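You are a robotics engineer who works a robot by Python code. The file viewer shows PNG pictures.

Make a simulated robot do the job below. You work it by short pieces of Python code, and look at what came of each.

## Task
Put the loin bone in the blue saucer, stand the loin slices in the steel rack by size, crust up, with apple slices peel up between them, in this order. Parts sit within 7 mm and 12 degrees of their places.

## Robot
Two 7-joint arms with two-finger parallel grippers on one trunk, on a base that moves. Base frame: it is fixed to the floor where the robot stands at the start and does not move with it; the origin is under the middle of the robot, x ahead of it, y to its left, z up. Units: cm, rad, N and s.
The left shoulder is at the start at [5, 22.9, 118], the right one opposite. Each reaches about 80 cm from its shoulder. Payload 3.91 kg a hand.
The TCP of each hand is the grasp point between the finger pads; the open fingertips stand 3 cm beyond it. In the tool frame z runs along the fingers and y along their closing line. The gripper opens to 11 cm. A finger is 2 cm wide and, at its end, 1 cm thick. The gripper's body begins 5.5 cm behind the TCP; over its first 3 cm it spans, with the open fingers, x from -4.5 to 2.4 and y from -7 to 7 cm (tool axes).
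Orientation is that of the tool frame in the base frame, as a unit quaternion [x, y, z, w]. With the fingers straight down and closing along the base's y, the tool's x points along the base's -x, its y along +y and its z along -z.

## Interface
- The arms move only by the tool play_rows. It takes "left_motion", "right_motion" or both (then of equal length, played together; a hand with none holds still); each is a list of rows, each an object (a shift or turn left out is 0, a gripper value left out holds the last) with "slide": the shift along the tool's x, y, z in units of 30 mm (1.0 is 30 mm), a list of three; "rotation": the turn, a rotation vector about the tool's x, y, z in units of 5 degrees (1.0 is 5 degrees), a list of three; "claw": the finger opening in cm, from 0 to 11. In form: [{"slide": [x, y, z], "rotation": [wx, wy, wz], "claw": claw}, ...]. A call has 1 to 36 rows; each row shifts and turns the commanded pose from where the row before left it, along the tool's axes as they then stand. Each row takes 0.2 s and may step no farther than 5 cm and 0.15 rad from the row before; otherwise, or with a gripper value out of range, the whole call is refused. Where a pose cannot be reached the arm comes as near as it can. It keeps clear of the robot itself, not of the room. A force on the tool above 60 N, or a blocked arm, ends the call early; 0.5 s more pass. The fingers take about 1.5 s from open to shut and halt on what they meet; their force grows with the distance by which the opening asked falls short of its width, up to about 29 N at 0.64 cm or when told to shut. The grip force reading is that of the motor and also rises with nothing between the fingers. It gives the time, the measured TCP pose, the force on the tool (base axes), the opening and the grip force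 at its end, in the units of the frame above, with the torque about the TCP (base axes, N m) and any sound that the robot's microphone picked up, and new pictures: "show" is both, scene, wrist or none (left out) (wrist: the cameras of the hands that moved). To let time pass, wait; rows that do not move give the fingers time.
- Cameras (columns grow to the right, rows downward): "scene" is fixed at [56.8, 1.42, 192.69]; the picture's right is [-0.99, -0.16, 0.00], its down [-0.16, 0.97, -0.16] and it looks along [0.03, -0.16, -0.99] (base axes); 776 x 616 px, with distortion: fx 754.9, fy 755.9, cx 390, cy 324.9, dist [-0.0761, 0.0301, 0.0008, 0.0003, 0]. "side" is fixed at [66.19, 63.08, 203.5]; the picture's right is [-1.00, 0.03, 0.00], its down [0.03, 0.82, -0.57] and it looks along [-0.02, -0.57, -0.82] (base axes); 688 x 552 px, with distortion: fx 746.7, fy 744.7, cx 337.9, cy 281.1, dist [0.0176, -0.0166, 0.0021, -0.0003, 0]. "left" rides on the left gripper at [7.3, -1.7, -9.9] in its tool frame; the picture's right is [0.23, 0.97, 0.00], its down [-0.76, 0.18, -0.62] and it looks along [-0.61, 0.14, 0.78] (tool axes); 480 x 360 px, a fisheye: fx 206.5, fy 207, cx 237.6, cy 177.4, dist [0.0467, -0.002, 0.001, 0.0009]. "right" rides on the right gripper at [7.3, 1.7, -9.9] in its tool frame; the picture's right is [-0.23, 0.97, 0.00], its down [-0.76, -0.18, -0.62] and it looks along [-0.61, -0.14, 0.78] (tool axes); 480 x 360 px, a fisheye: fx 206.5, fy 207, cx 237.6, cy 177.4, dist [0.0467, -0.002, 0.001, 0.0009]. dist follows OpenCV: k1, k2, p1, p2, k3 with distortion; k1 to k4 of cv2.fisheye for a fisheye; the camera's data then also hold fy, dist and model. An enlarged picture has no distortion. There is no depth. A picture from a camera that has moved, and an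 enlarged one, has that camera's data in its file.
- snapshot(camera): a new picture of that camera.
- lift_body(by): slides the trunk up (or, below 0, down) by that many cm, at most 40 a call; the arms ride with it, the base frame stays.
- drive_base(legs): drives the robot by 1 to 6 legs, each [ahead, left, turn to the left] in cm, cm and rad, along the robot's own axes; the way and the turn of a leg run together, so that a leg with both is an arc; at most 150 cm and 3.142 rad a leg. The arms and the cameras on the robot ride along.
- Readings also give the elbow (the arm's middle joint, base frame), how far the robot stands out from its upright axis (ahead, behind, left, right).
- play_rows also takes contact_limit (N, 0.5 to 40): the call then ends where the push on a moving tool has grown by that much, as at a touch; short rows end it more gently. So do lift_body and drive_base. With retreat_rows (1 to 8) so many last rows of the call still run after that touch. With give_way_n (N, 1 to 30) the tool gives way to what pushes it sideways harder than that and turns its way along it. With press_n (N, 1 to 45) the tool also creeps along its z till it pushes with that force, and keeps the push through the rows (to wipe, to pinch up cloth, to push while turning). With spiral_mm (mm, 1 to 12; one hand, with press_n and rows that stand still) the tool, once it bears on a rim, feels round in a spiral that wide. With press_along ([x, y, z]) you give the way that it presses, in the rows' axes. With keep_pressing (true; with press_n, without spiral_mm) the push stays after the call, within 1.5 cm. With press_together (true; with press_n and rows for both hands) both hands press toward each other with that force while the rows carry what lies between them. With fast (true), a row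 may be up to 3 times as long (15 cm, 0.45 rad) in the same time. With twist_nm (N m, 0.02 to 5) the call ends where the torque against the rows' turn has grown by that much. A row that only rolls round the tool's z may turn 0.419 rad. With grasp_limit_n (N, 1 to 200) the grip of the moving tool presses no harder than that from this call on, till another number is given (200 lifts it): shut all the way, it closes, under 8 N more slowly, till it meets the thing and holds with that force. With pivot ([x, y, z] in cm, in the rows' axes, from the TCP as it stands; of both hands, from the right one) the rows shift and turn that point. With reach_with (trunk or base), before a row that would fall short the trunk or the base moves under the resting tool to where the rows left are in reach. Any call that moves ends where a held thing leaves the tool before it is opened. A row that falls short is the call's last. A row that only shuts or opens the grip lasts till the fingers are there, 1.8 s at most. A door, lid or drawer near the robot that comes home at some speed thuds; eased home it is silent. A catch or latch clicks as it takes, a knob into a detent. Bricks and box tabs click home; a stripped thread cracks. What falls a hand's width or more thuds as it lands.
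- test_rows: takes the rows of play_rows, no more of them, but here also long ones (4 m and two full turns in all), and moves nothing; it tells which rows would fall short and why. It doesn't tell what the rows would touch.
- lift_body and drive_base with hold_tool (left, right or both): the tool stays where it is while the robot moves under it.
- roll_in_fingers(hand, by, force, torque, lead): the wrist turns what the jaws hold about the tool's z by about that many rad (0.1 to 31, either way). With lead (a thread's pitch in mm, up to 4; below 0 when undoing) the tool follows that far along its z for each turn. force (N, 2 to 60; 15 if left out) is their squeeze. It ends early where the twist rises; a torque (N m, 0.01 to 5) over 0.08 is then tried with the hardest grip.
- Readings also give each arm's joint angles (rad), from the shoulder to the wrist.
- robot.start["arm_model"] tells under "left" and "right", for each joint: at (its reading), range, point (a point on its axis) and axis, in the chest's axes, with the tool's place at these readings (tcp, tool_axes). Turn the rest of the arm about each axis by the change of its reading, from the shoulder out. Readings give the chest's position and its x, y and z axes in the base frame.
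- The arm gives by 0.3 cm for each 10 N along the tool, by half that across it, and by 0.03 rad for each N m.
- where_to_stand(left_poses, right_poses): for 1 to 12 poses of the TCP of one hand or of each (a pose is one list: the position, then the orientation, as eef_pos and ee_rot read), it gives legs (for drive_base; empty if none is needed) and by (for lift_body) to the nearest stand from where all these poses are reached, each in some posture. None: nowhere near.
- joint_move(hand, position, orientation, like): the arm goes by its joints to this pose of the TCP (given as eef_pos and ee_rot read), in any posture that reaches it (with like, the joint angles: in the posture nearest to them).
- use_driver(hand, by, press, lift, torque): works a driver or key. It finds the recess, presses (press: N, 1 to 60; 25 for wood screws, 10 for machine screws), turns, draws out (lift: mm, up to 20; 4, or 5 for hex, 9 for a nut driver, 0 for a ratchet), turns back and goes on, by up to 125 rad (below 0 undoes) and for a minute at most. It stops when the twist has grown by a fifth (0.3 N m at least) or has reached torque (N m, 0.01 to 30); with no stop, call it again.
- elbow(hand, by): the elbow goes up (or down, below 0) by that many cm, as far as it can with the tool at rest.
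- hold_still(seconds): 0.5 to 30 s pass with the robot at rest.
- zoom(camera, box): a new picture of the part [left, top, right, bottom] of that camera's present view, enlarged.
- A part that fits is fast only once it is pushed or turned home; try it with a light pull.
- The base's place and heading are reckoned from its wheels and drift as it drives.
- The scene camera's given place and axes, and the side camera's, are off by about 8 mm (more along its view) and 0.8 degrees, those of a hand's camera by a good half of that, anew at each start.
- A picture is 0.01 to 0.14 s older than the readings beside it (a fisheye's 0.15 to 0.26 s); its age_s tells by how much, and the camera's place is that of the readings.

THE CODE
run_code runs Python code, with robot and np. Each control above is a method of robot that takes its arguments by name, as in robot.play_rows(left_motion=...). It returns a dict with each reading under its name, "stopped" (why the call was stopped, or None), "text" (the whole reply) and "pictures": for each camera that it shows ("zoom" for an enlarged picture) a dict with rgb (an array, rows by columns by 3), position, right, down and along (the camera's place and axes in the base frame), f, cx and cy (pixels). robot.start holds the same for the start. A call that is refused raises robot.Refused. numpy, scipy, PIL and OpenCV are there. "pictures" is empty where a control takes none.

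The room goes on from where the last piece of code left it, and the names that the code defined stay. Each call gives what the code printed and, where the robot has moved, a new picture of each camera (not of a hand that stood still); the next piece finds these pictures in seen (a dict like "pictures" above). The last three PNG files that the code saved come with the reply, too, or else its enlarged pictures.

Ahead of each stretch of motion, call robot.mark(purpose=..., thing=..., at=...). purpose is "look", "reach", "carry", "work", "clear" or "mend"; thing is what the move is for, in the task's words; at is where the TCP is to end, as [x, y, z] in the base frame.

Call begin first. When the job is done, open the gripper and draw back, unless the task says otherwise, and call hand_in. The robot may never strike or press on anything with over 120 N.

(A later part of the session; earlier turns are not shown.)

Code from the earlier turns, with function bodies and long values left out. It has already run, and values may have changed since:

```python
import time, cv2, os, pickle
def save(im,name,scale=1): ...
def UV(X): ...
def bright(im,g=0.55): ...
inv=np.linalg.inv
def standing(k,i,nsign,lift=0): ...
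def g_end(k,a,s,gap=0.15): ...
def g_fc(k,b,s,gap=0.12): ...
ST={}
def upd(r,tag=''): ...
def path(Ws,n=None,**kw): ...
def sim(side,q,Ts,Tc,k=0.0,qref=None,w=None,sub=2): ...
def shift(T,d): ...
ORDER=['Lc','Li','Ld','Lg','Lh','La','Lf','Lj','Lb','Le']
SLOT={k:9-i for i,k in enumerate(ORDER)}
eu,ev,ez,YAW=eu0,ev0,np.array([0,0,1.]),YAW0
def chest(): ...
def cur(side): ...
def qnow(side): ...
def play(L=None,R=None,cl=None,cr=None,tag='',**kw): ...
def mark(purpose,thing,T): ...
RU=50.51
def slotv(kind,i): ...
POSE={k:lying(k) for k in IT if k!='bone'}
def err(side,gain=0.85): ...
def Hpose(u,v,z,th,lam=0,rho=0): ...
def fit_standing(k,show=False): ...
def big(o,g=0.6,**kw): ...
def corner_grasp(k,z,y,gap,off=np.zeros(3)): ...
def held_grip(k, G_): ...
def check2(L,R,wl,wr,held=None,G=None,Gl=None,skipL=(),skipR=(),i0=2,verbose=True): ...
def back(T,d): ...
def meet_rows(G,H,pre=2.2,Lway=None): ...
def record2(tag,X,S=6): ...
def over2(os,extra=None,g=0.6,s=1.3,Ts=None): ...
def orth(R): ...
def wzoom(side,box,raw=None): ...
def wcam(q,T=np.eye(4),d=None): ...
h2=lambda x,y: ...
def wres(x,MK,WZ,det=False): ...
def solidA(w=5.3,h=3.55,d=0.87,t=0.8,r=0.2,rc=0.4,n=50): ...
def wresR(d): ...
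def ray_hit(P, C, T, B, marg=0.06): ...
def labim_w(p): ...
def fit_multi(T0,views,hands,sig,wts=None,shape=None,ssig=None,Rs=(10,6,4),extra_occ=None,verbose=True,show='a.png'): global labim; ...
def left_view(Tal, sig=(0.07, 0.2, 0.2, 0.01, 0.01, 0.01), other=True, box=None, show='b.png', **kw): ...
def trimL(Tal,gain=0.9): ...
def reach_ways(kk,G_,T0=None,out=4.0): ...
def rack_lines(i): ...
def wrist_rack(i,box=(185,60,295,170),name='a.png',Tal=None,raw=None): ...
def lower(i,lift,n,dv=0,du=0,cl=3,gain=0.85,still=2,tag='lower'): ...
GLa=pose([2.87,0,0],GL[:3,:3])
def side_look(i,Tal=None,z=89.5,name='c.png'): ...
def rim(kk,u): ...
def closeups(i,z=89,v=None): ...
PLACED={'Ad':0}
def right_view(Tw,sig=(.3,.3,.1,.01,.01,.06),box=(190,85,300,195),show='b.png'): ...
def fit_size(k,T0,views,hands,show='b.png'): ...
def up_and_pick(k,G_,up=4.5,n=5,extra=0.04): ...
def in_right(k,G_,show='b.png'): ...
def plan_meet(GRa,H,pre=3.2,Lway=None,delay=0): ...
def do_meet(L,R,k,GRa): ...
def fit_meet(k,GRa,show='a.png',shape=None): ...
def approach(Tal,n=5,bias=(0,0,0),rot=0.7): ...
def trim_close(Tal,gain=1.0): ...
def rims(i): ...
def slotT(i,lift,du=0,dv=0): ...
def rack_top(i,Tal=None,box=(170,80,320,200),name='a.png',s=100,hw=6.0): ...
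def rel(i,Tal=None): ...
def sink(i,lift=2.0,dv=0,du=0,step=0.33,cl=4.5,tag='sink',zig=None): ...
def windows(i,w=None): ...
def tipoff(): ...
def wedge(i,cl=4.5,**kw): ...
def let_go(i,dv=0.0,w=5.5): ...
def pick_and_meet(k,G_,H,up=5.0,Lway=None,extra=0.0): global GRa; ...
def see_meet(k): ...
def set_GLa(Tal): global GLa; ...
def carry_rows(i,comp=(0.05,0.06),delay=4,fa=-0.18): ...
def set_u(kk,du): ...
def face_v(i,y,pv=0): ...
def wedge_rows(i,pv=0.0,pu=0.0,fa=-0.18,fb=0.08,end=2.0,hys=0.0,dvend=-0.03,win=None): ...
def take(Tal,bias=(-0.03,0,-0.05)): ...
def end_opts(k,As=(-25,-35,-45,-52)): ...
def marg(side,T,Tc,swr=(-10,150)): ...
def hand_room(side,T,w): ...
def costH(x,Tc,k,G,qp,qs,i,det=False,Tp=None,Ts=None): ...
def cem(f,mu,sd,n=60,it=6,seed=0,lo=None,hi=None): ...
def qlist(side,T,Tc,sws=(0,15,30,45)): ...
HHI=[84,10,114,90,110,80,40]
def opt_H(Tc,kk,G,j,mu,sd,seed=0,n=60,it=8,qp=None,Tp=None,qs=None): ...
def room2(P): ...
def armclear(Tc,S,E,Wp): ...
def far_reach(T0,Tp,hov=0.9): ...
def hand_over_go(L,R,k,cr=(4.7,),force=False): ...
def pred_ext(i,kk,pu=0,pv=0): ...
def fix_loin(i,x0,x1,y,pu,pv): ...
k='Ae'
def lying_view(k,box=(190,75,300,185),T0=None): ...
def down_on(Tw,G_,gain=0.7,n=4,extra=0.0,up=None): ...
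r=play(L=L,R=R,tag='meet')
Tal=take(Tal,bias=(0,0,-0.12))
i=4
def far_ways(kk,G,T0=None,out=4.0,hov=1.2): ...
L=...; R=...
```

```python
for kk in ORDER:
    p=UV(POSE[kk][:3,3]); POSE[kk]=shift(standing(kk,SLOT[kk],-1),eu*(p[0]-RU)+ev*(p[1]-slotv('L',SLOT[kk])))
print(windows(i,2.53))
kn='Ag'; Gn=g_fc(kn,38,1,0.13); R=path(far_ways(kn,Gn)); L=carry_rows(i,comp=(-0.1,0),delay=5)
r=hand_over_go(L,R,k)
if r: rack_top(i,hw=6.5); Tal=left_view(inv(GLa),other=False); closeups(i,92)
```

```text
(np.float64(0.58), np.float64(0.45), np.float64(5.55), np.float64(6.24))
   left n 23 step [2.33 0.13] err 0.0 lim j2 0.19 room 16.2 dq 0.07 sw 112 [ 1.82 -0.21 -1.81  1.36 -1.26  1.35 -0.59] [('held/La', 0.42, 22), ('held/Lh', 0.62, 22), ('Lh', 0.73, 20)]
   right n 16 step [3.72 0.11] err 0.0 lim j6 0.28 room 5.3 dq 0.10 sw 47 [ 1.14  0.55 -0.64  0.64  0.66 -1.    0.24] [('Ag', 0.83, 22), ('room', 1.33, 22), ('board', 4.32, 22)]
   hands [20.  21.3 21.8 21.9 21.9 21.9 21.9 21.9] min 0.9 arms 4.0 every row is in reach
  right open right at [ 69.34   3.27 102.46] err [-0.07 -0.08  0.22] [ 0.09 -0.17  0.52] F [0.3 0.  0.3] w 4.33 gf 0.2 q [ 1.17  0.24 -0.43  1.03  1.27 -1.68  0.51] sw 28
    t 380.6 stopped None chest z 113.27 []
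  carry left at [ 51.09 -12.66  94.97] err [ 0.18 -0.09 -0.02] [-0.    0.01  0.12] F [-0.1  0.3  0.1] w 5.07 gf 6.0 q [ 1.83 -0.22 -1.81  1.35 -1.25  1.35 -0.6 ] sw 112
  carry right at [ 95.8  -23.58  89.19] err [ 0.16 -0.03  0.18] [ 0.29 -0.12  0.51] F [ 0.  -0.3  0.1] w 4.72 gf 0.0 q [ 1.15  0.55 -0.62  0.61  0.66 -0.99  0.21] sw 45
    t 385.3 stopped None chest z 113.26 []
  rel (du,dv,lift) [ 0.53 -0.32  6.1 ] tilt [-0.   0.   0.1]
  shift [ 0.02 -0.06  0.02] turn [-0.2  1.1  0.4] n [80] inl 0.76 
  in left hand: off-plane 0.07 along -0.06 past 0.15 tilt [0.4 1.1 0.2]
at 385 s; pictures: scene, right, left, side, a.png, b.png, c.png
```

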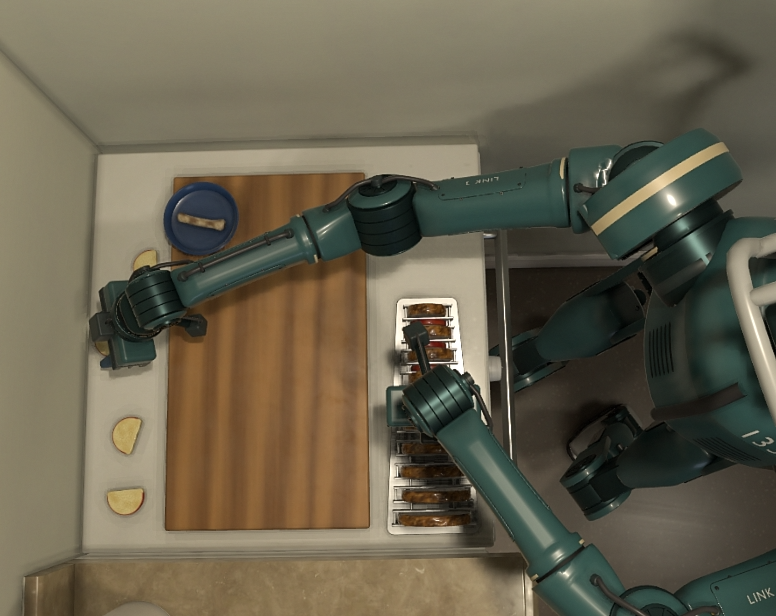

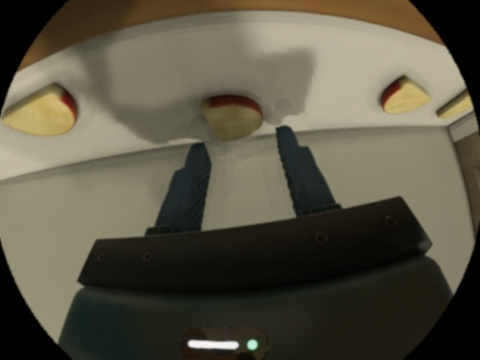

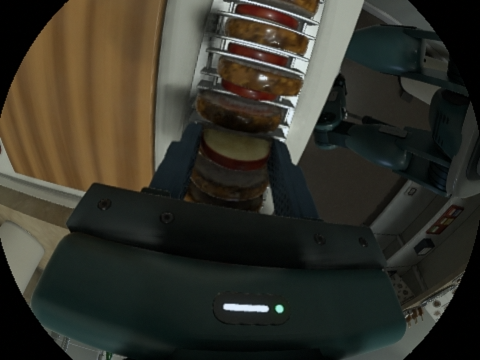

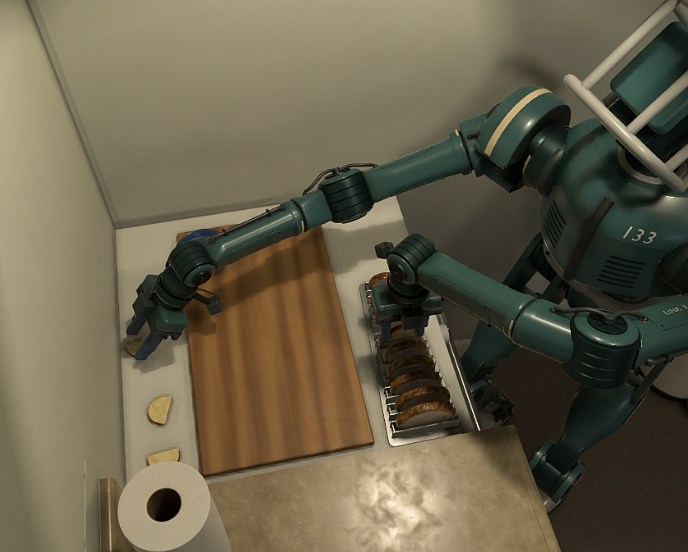

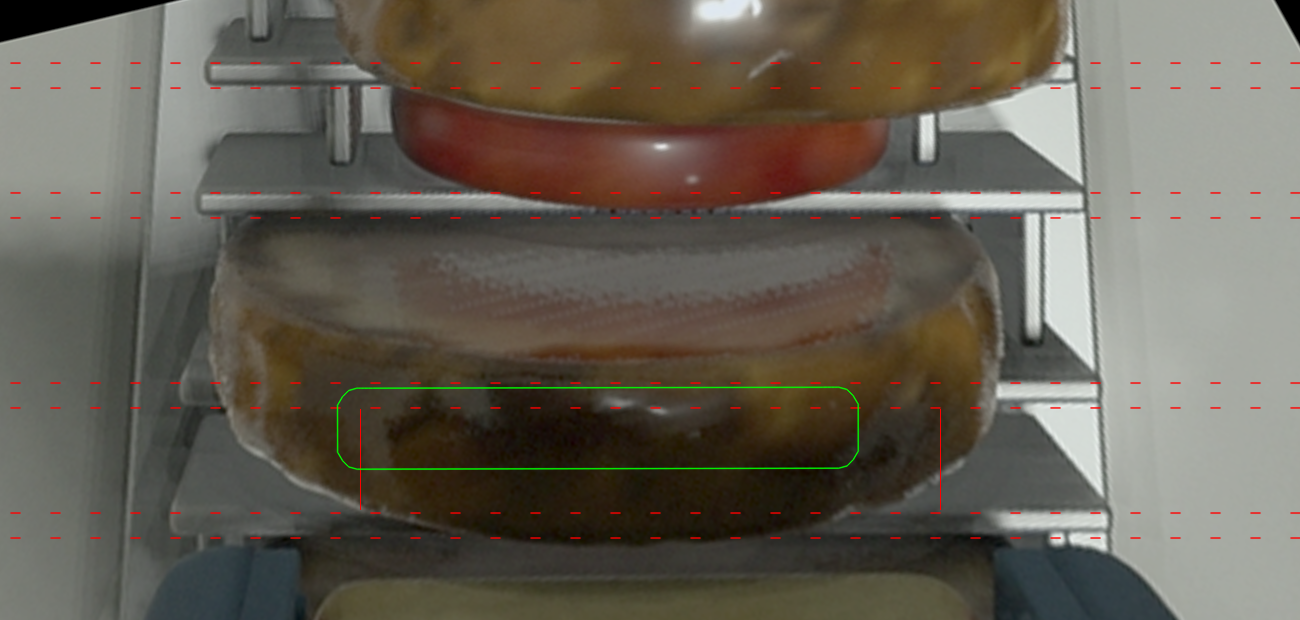

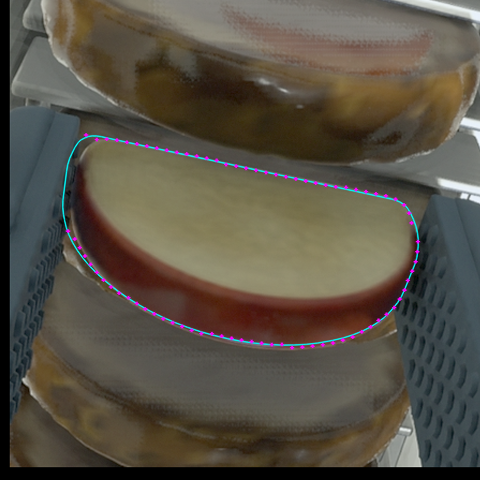

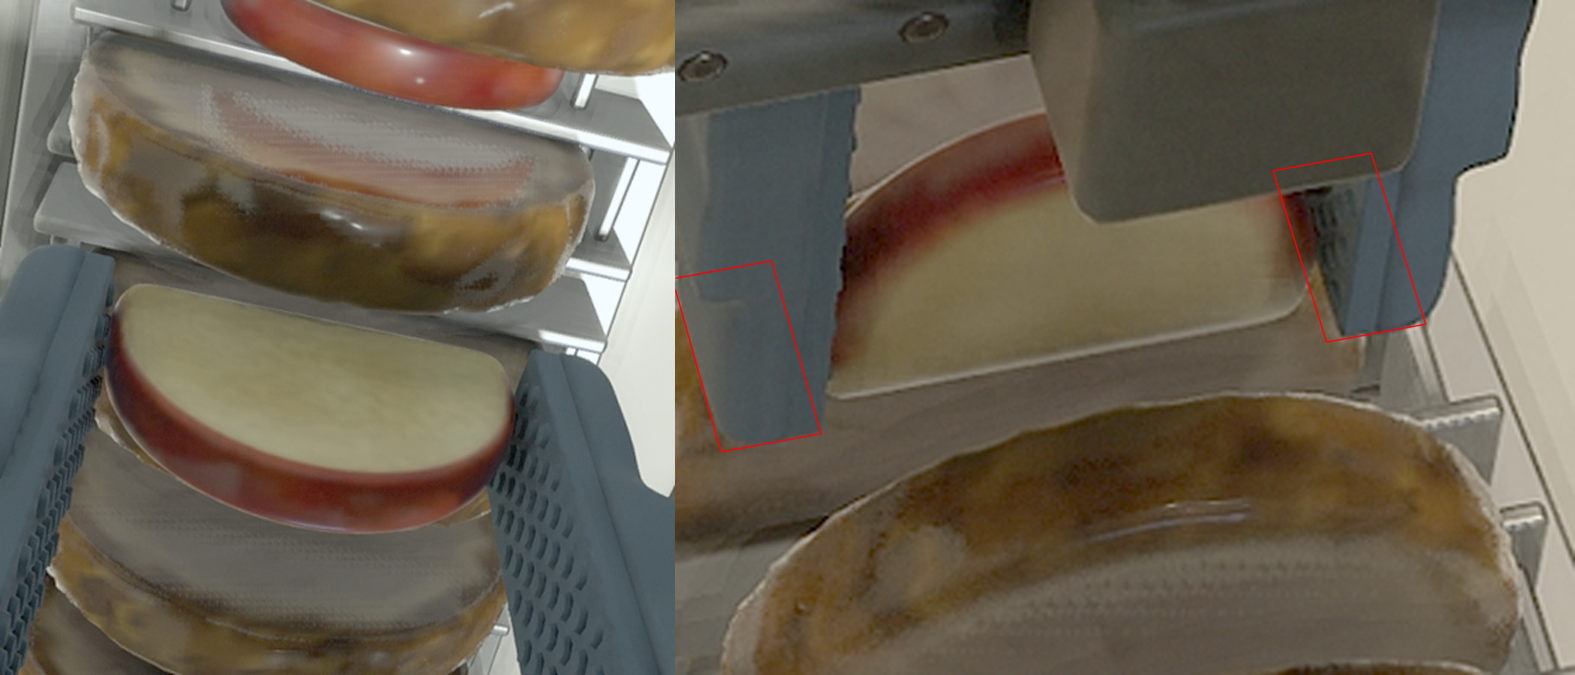

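```python
fv=fix_loin(i,210-50,1003-50,546,0.09,-0.04); print(face_v(i,546,-0.04),windows(i))
def win_at(i,du):
    w=ST['left_width']/2; h=[max(rim(kk,RU+du+w),rim(kk,RU+du-w))+0.15 for kk in(ORDER[9-i],ORDER[8-i])]; return (0,du,h[0],h[1])
r=wedge(i,pv=-0.04,pu=0.09,fa=-0.18,fb=0.16,win=win_at(i,0.42),end=2.0,dvend=-0.04)
```

```text
La pred (160, 949, 547) now du 0.46 dv -0.04 face -0.94
-0.9880318890493491 (np.float64(0.59), np.float64(0.45), np.float64(5.53), np.float64(6.24))
  window 5.56 6.22 du 0.42 tips over flat 0.63 [(0.42, -0.23, 5.95), (0.42, -0.23, 5.6), (0.42, -0.23, 5.26), (0.42, 0.11, 5.26), (0.36, 0.11, 4.9), (0.29, 0.11, 4.53), (0.21, 0.04, 4.23), (0.13, -0.04, 3.93), (0.1, -0.04, 3.54), (0.08, -0.04, 3.16), (0.05, -0.04, 2.77), (0.03, -0.04, 2.39), (0.0, -0.04, 2.0)]
  wedge left at [ 50.51 -12.32  91.48] err [ 0.04 -0.    0.58] [-0.05  0.05  0.1 ] F [-0.3 -0.8 -0.5] w 5.07 gf 6.0 q [ 1.79 -0.22 -1.88  1.38 -1.28  1.27 -0.58] sw 114
    t 388.5 stopped stopped in row 13 (left hand): the force on the tool changed by as much as was asked; the commanded pose now lies on the row's line, as far along as the tool got chest z 113.02 ["stopped in row 13 (left hand): the force on the tool changed by as much as was asked; the commanded pose now lies on the row's line, as far along as the tool got"]
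  F [ 0.2  0.2 -0.6]
  rel (du,dv,lift) [-0.07 -0.    2.6 ] tilt [-0.1  0.1  0.1]
at 389 s; pictures: scene, left, side, a.png, c.png
```

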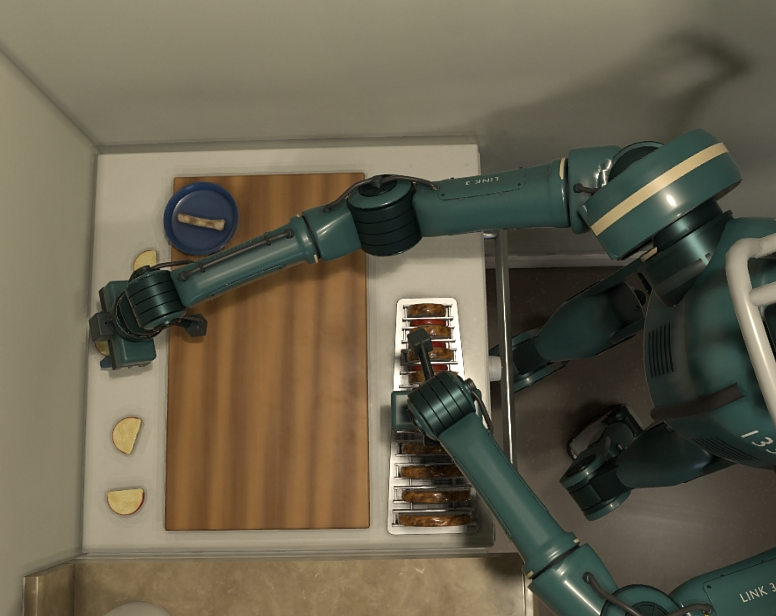

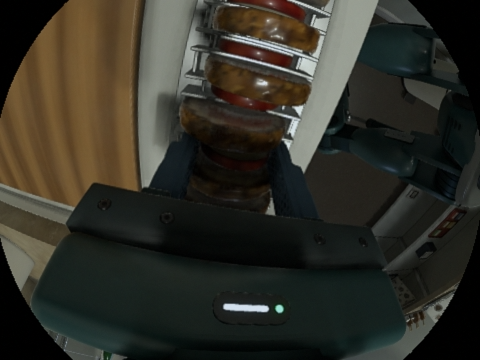

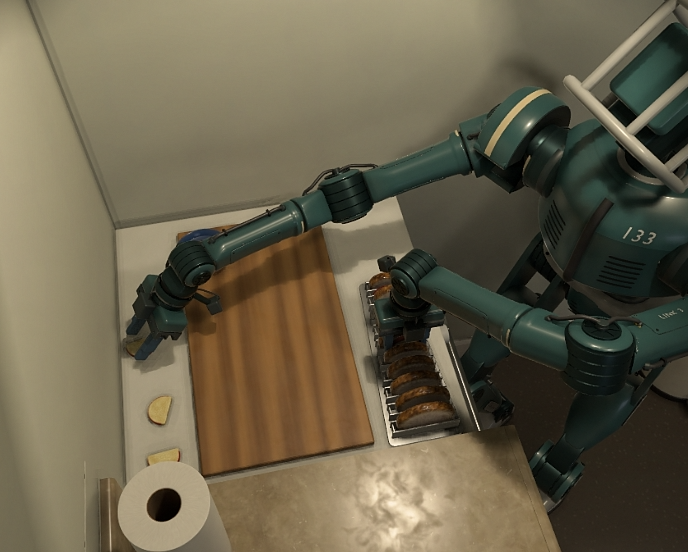

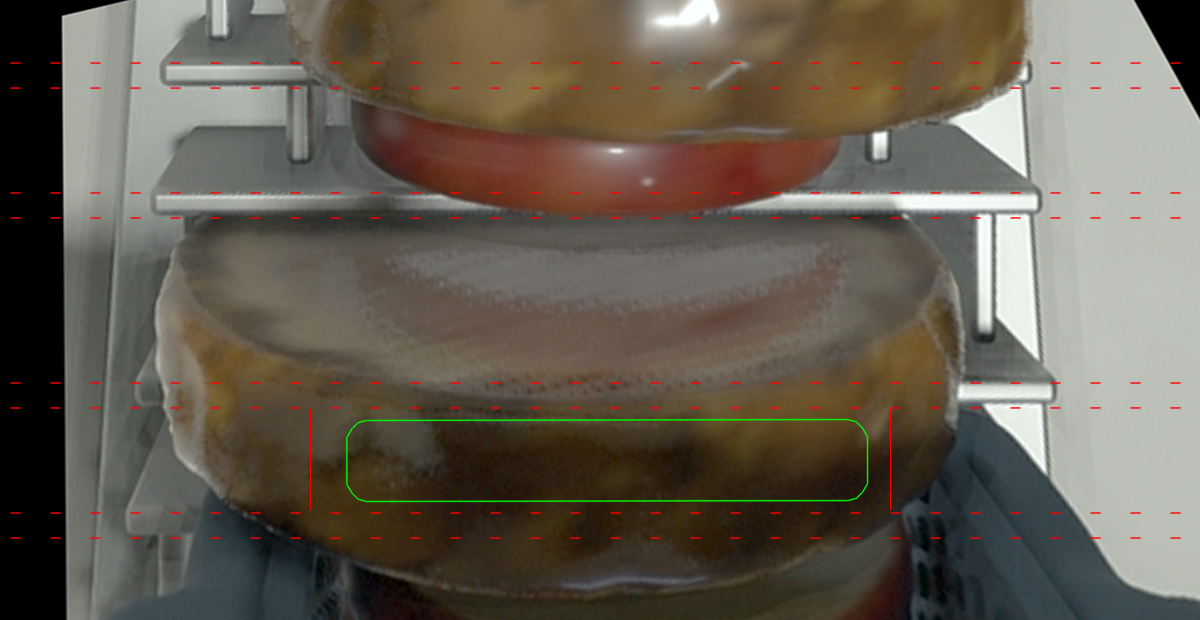

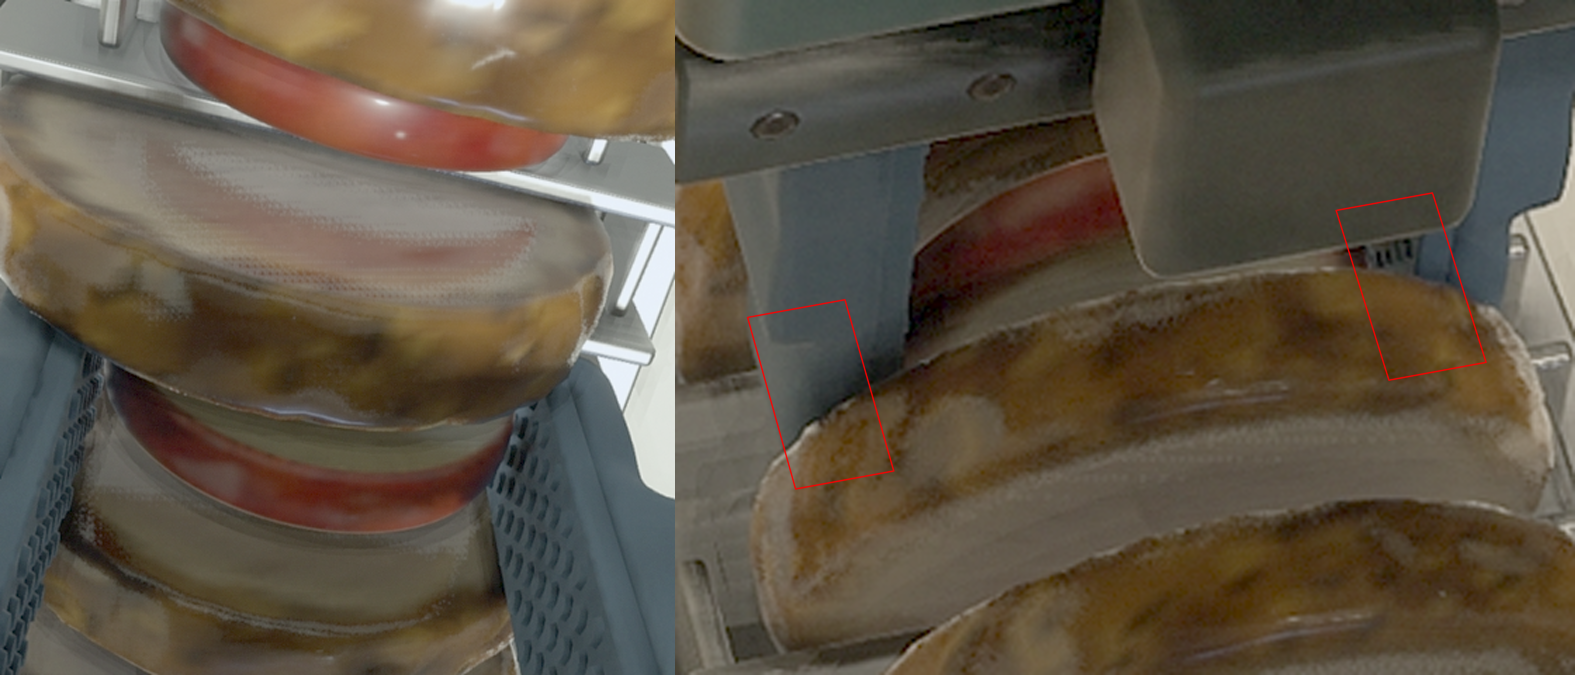

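```python
def ease_in(i,dv,du=0,end=2.0):
    c=rel(i); T1=shift(cur('left'),ev*dv+eu*du); dz=c[2]-end+0.08; n=int(np.ceil(dz/0.22)); Ts=[T1]+[shift(T1,-ez*dz*j/n) for j in range(1,n+1)]
    mark('carry','apple slice',Ts[-1]); r=play(L=Ts+[Ts[-1]]*2,tag='in',contact_limit=4)
    if r['stopped']: upd(robot.hold_still(seconds=0.5))
    print('  F',UV(ST['left_contact_force']).round(1)); rack_top(i); closeups(i,88.5); return r
r=ease_in(i,-0.1,0.08)
```

```text
in left at [ 50.66 -12.31  90.74] err [ 0.07  0.12 -0.06] [-0.03 -0.04  0.03] F [-0.2 -1.5  0.9] w 5.07 gf 6.6 q [ 1.78 -0.22 -1.89  1.37 -1.29  1.26 -0.58] sw 114
    t 390.5 stopped None chest z 113.02 []
  F [-0.2 -1.5  0.9]
  rel (du,dv,lift) [0.1  0.02 1.86] tilt [-0.1  0.   0.1]
at 391 s; pictures: scene, left, side, a.png, c.png
```

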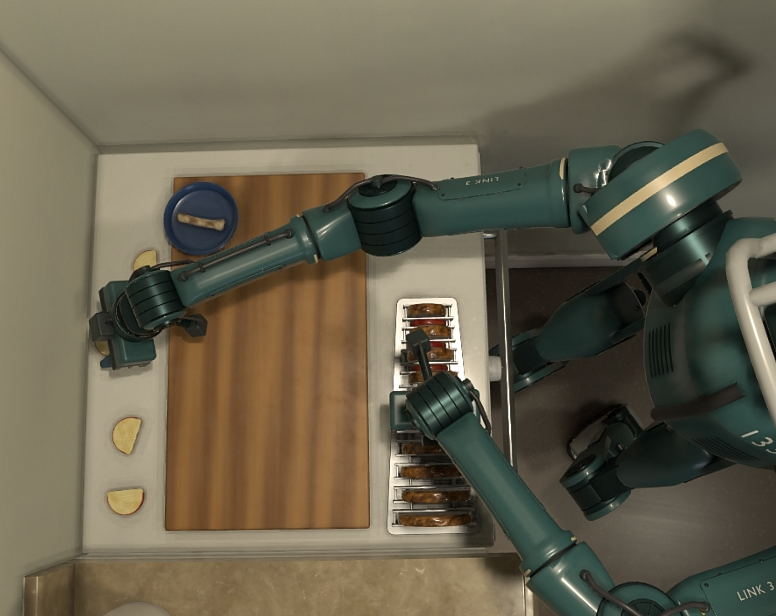

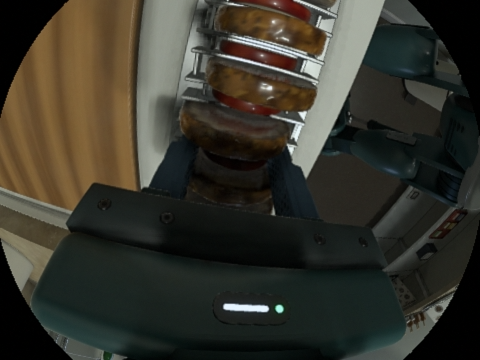

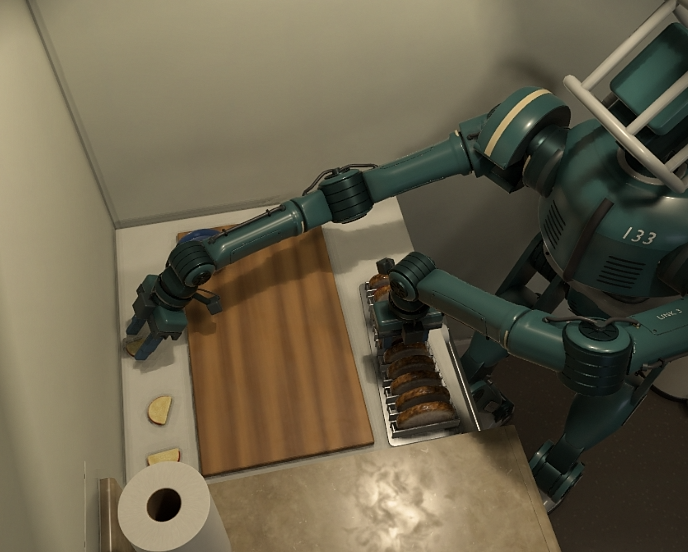

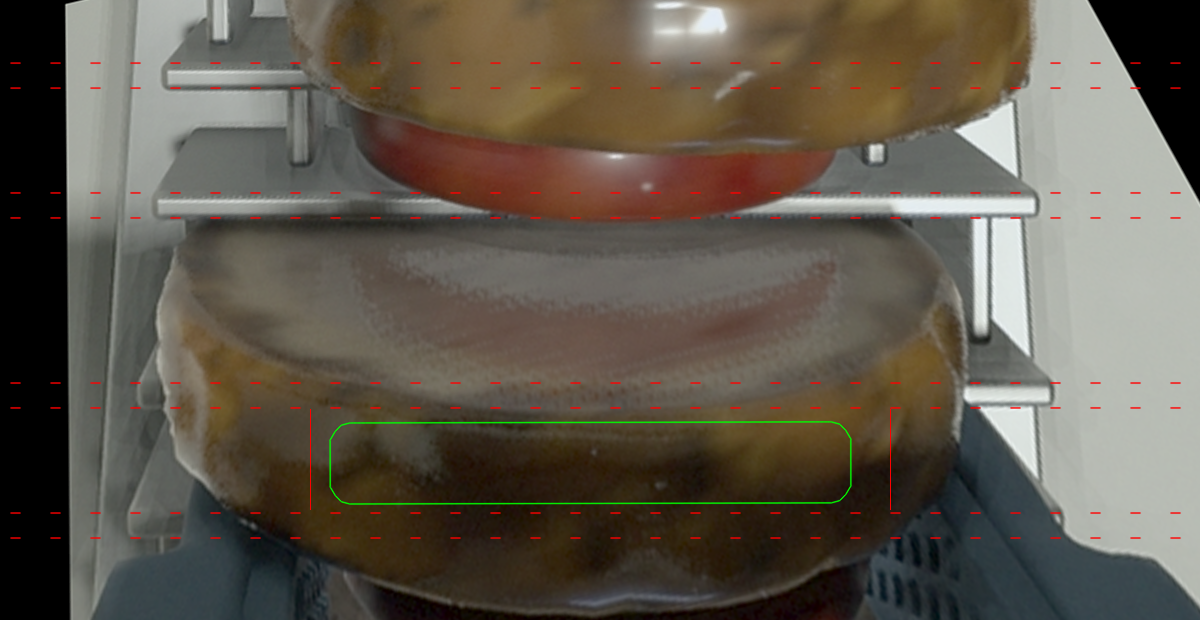

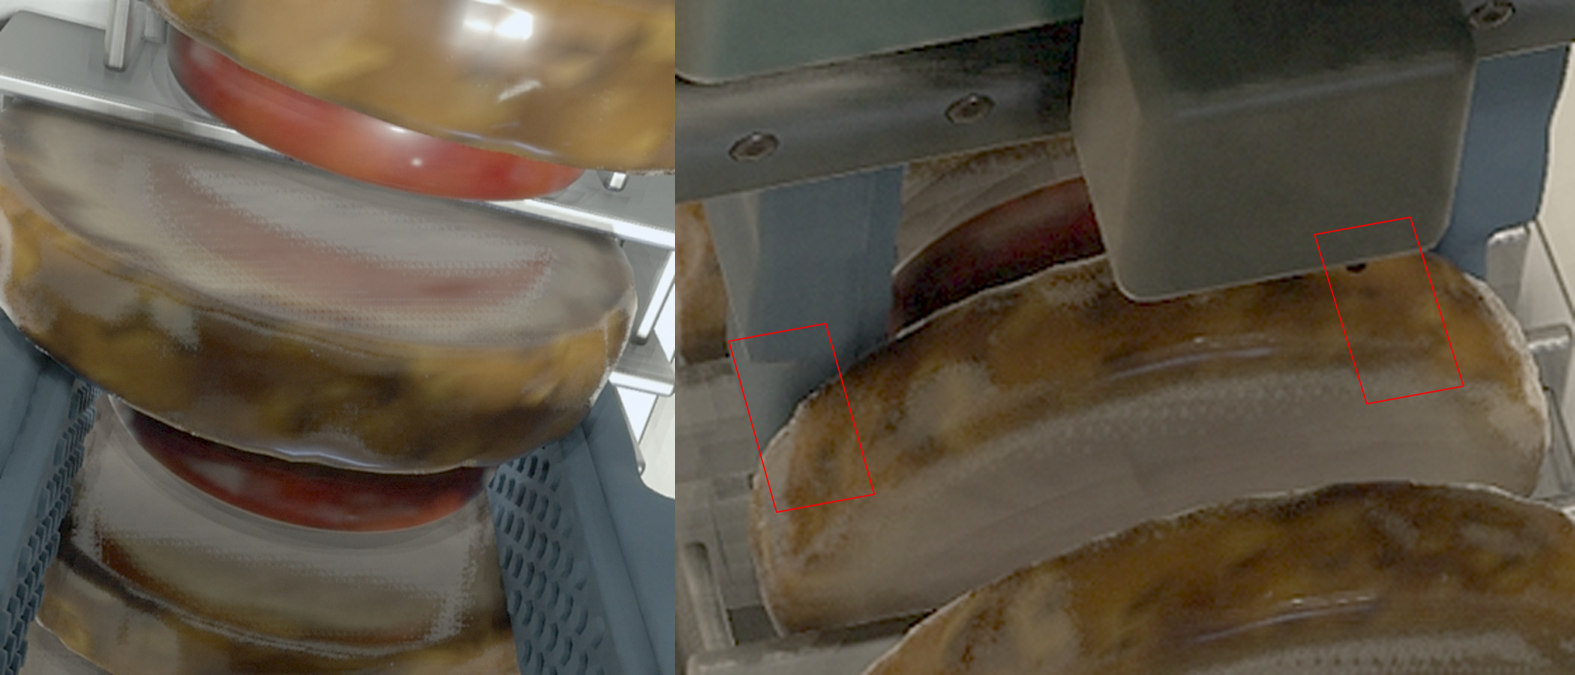

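```python
r=let_go(i,-0.02)
POSE[k]=standing(k,i,-1); PLACED[k]=i; k=kn; G_=Gn
Tw=lying_view(k); print(err('right',1).round(2))
```

```text
open left at [ 50.68 -12.34  90.76] err [ 0.09  0.11 -0.03] [-0.06 -0.1  -0.49] F [ 0.1 -0.3  0.2] w 5.45 gf 0.1 q [ 1.78 -0.22 -1.89  1.37 -1.29  1.26 -0.59] sw 113
    t 391.7 stopped None chest z 113.02 []
  rel (du,dv,lift) [ 0.12 -0.01  1.89] tilt [-0.1 -0.1 -0.4]
  shift [ 0.1  -0.12 -0.06] turn [ 0.1 -0.  -0.3] n [90] inl 0.99 
  seen-model [ 0.09  0.12 -0.06]
[0.11 0.07 0.1 ]
at 392 s; pictures: scene, left, side, c.png, a.png, b.png
```

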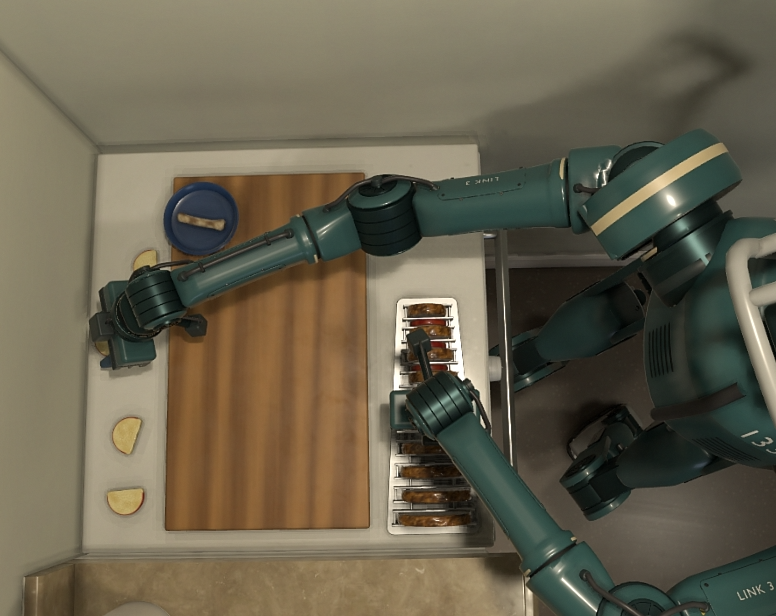

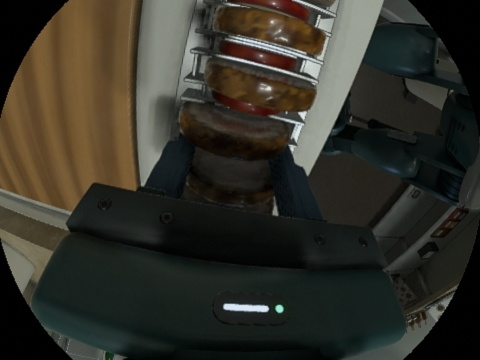

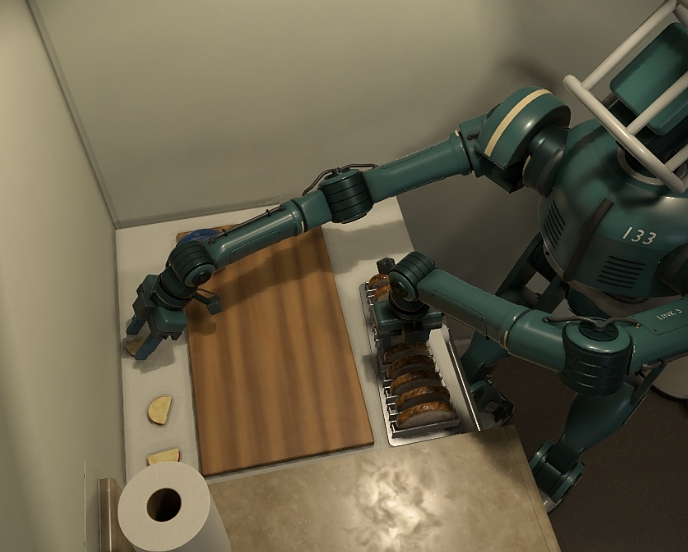

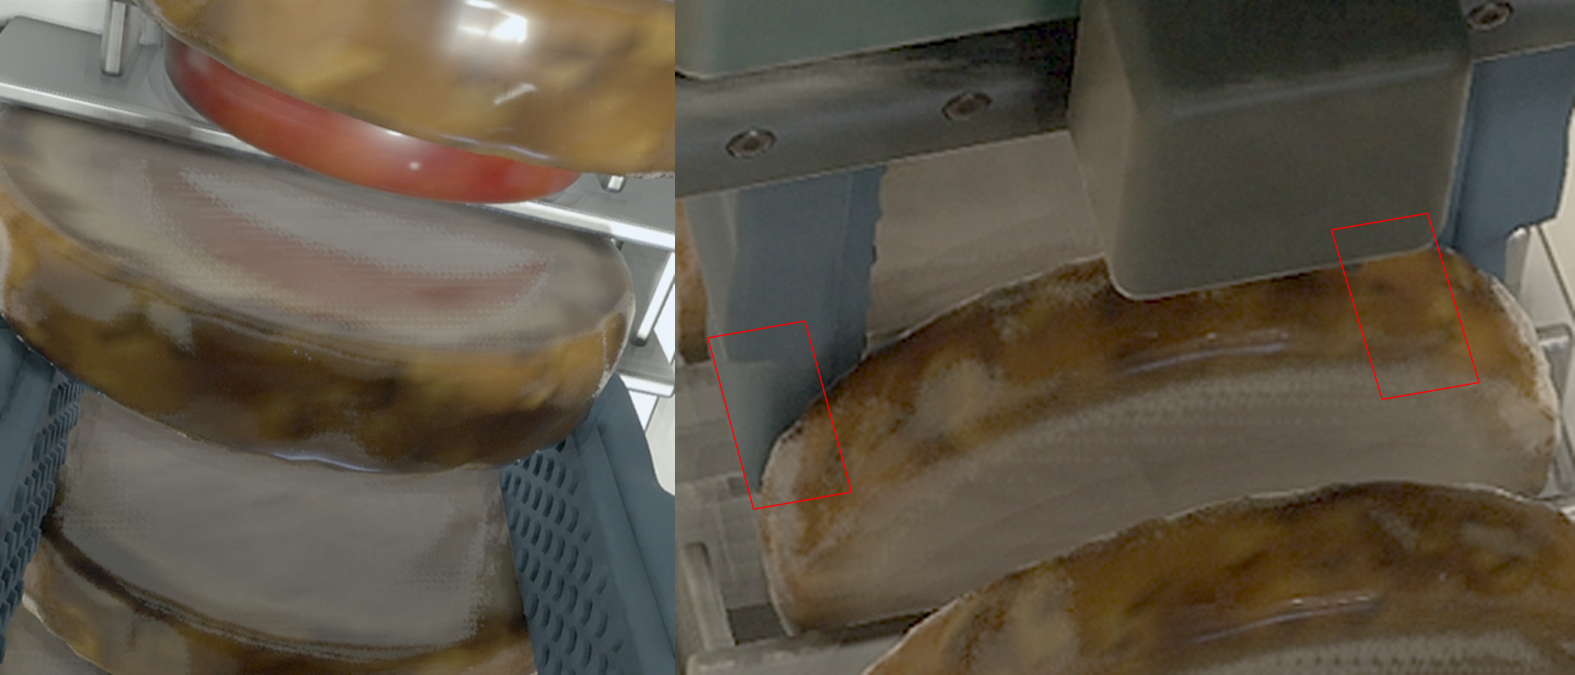

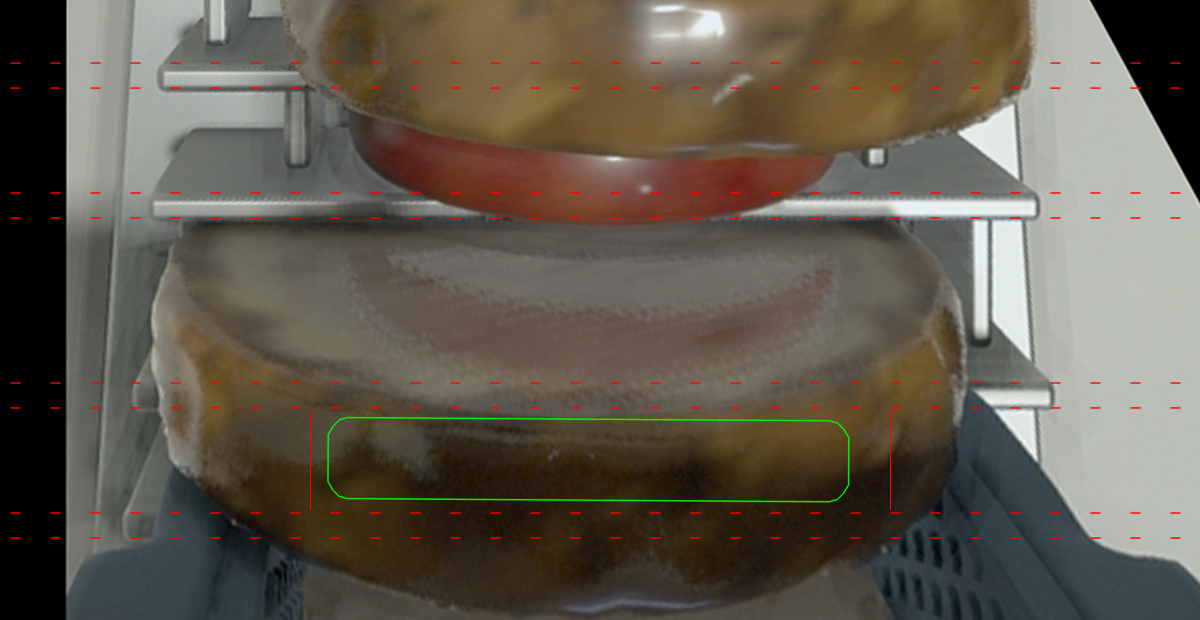

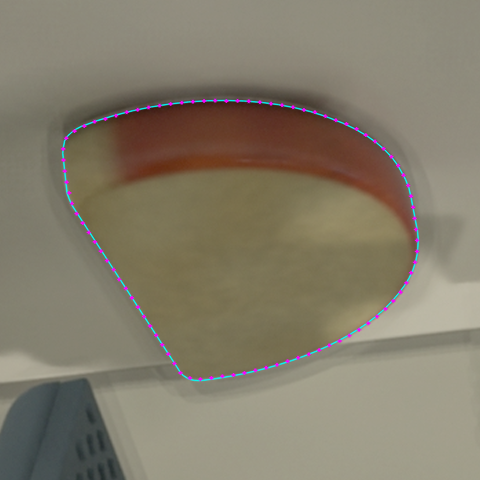

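```python
Tw=shift(Tw,ez*0.04); r=down_on(Tw,G_,n=5,up=7.0)
if not r['stopped']:
    r=play(R=[cur('right')]*2,cr=[0],grasp_limit_n=7,tag='close')
    GRa=held_grip(k,G_); i=5; Tc=chest(); qs=sim('left',qnow('left'),path([cur('left'),slotT(i,9),slotT(i,1.9)]),Tc)[-1][0]
    HHI[1]=1.0
    b=opt_H(Tc,k,GRa,i,[70,-1,101,60,42,-10,33],[3,3,2,12,12,12,1],it=7,n=50,qp=qnow('right'),Tp=cur('right'),qs=qs); H=Hpose(*b[1][:6])
    L,R=plan_meet(GRa,H); print(check2(L,R,6.4,3.45,held=k,G=GRa))
q=wzoom('left',[170,40,310,170]); save(cv2.resize(bright(q['rgb'],0.55),None,fx=1.5,fy=1.5,interpolation=cv2.INTER_CUBIC),'a.png')
```

```text
down left at [ 50.74 -12.39  97.77] err [ 0.15  0.05 -0.02] [-0.03 -0.11 -0.48] F [ 0.  -0.9 -0.5] w 5.45 gf 0.0 q [ 1.88 -0.2  -1.78  1.36 -1.21  1.38 -0.61] sw 113
  down right at [ 95.82 -23.49  87.94] err [ 0.15 -0.03  0.22] [ 0.25 -0.22  0.42] F [-0.5  0.1  0.3] w 4.72 gf 0.0 q [ 1.14  0.53 -0.62  0.59  0.65 -0.96  0.22] sw 45
    t 395.1 stopped None chest z 113.02 []
  off grasp (tool) [-0.14 -0.08 -0.08] z 0.15
  close right at [ 95.82 -23.49  87.94] err [ 0.15 -0.03  0.22] [ 0.19 -0.17  0.4 ] F [-0.2 -0.1 -0.3] w 3.41 gf 3.4 q [ 1.14  0.53 -0.62  0.59  0.65 -0.96  0.22] sw 45
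    t 396.8 stopped None chest z 113.02 []
Ag sw 34
  H [ 69.4  -4.4 100.1  55.9  34.8  -4.3] tot 5.61 hg 1.1 hr 10.1 ag 3.5 | R c 1.4 m 0.43 room 5.0 n 10 [ 0.85  0.55 -0.17  1.44  1.55 -1.58  0.4 ] 28 | L c 0.8 m 0.27/0.38 room 12.8 n 9 [ 1.74 -0.07 -1.7   0.91 -1.16  0.98 -0.23] 101
   left n 19 step [2.13 0.11] err 0.0 lim j2 0.21 room 19.7 dq 0.05 sw 102 [ 1.79 -0.01 -1.68  0.99 -1.15  1.01 -0.2 ] [('Lh', 4.4, 2), ('Lg', 4.72, 2), ('La', 5.0, 2)]
   right n 14 step [3.59 0.12] err 0.0 lim j6 0.48 room 3.8 dq 0.12 sw 28 [ 0.85  0.49 -0.22  1.43  1.5  -1.52  0.4 ] [('held/room', 2.93, 2), ('room', 3.24, 2), ('held/board', 4.75, 2)]
   hands [5.7 3.6 2.  1.6 1.6 1.6 1.6 1.6] min 1.6 arms 4.7 every row is in reach
True
at 397 s; pictures: scene, right, left, side, a.png
```

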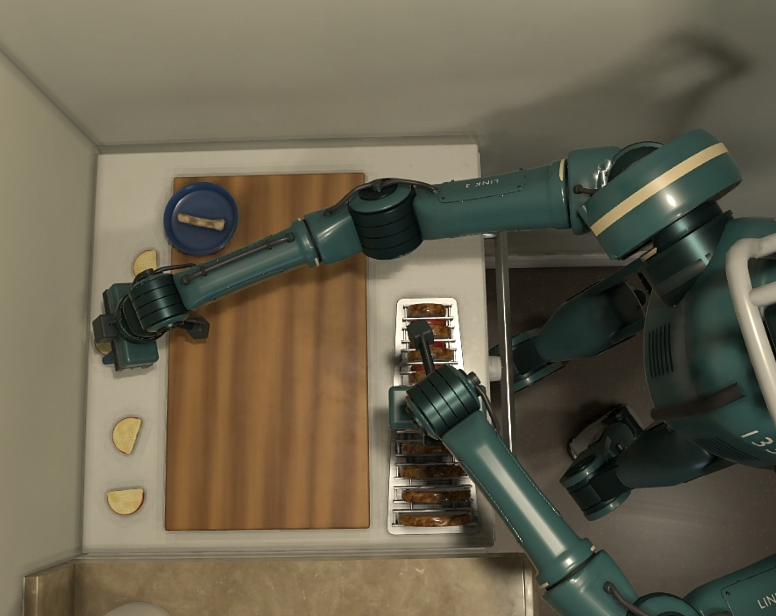

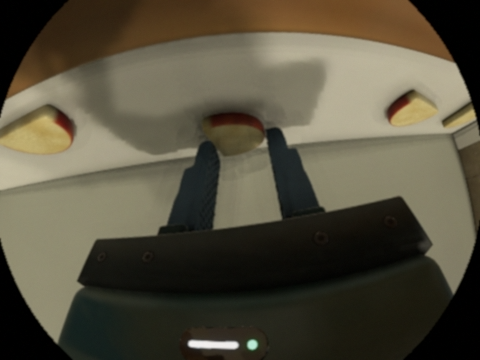

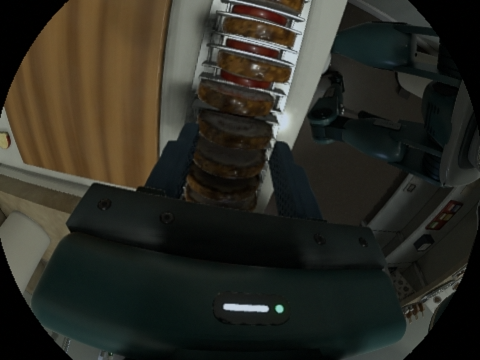

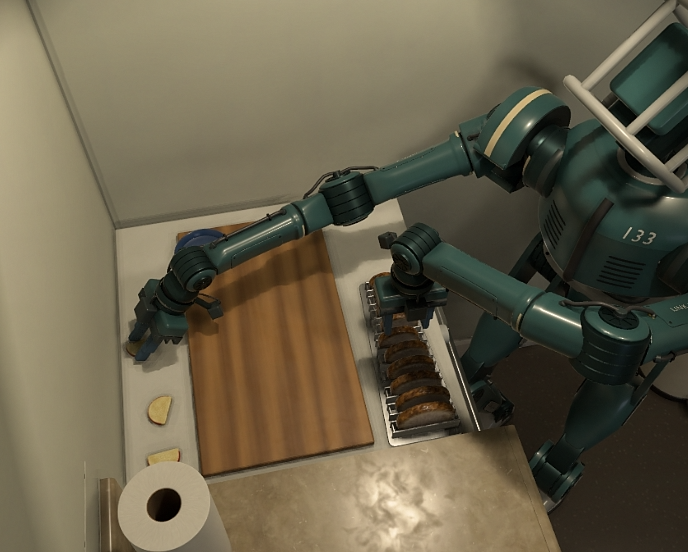

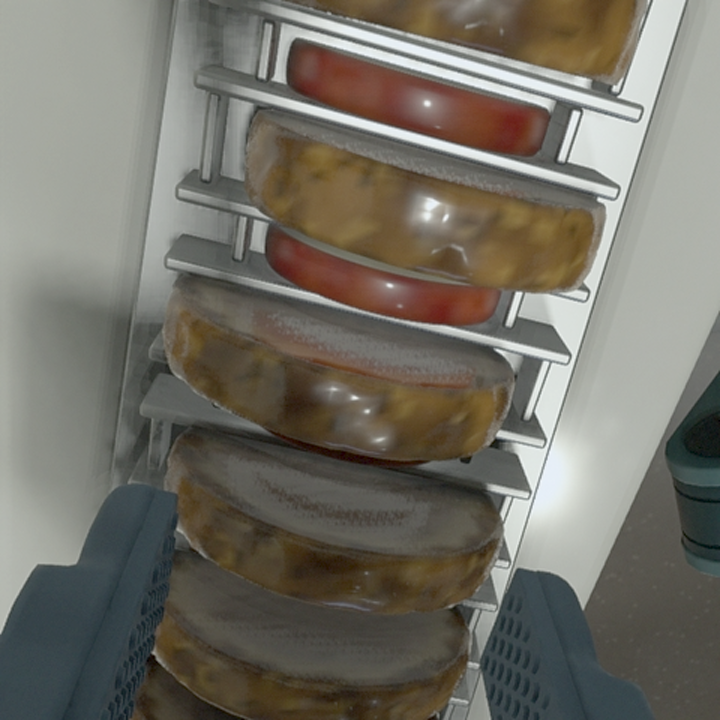

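```python
r=do_meet(L,R,k,GRa)
if not r['stopped']: Tal=see_meet(k)
```

```text
meet left at [ 66.88  -2.08 104.9 ] err [ 0.16 -0.04 -0.21] [ 0.19  0.4  -0.49] F [-0.6  0.  -0.5] w 6.37 gf 0.1 q [ 1.78 -0.02 -1.68  0.96 -1.14  1.03 -0.23] sw 101
  meet right at [ 69.86  -6.32 102.81] err [-0.31 -0.22  0.35] [ 0.15 -0.07  0.35] F [ 0.1 -0.1 -0.3] w 3.41 gf 4.6 q [ 0.85  0.5  -0.22  1.43  1.51 -1.52  0.4 ] sw 29
    t 400.6 stopped None chest z 113.13 []
  shift [ 0.01  0.17 -0.03] turn [-0.4  0.4 -0.1] n [83] inl 0.98 
  shift [-0.06 -0.09 -0.03] turn [-0.1  0.1 -0.1] n [51] inl 0.96 
[0.09 0.6  5.54] [0.07 0.5  5.6 ] [ 0.5  0.9 -0. ] left err (tool) [ 0.01 -0.07  0.25]
at 401 s; pictures: scene, right, left, side, b.png, a.png
```

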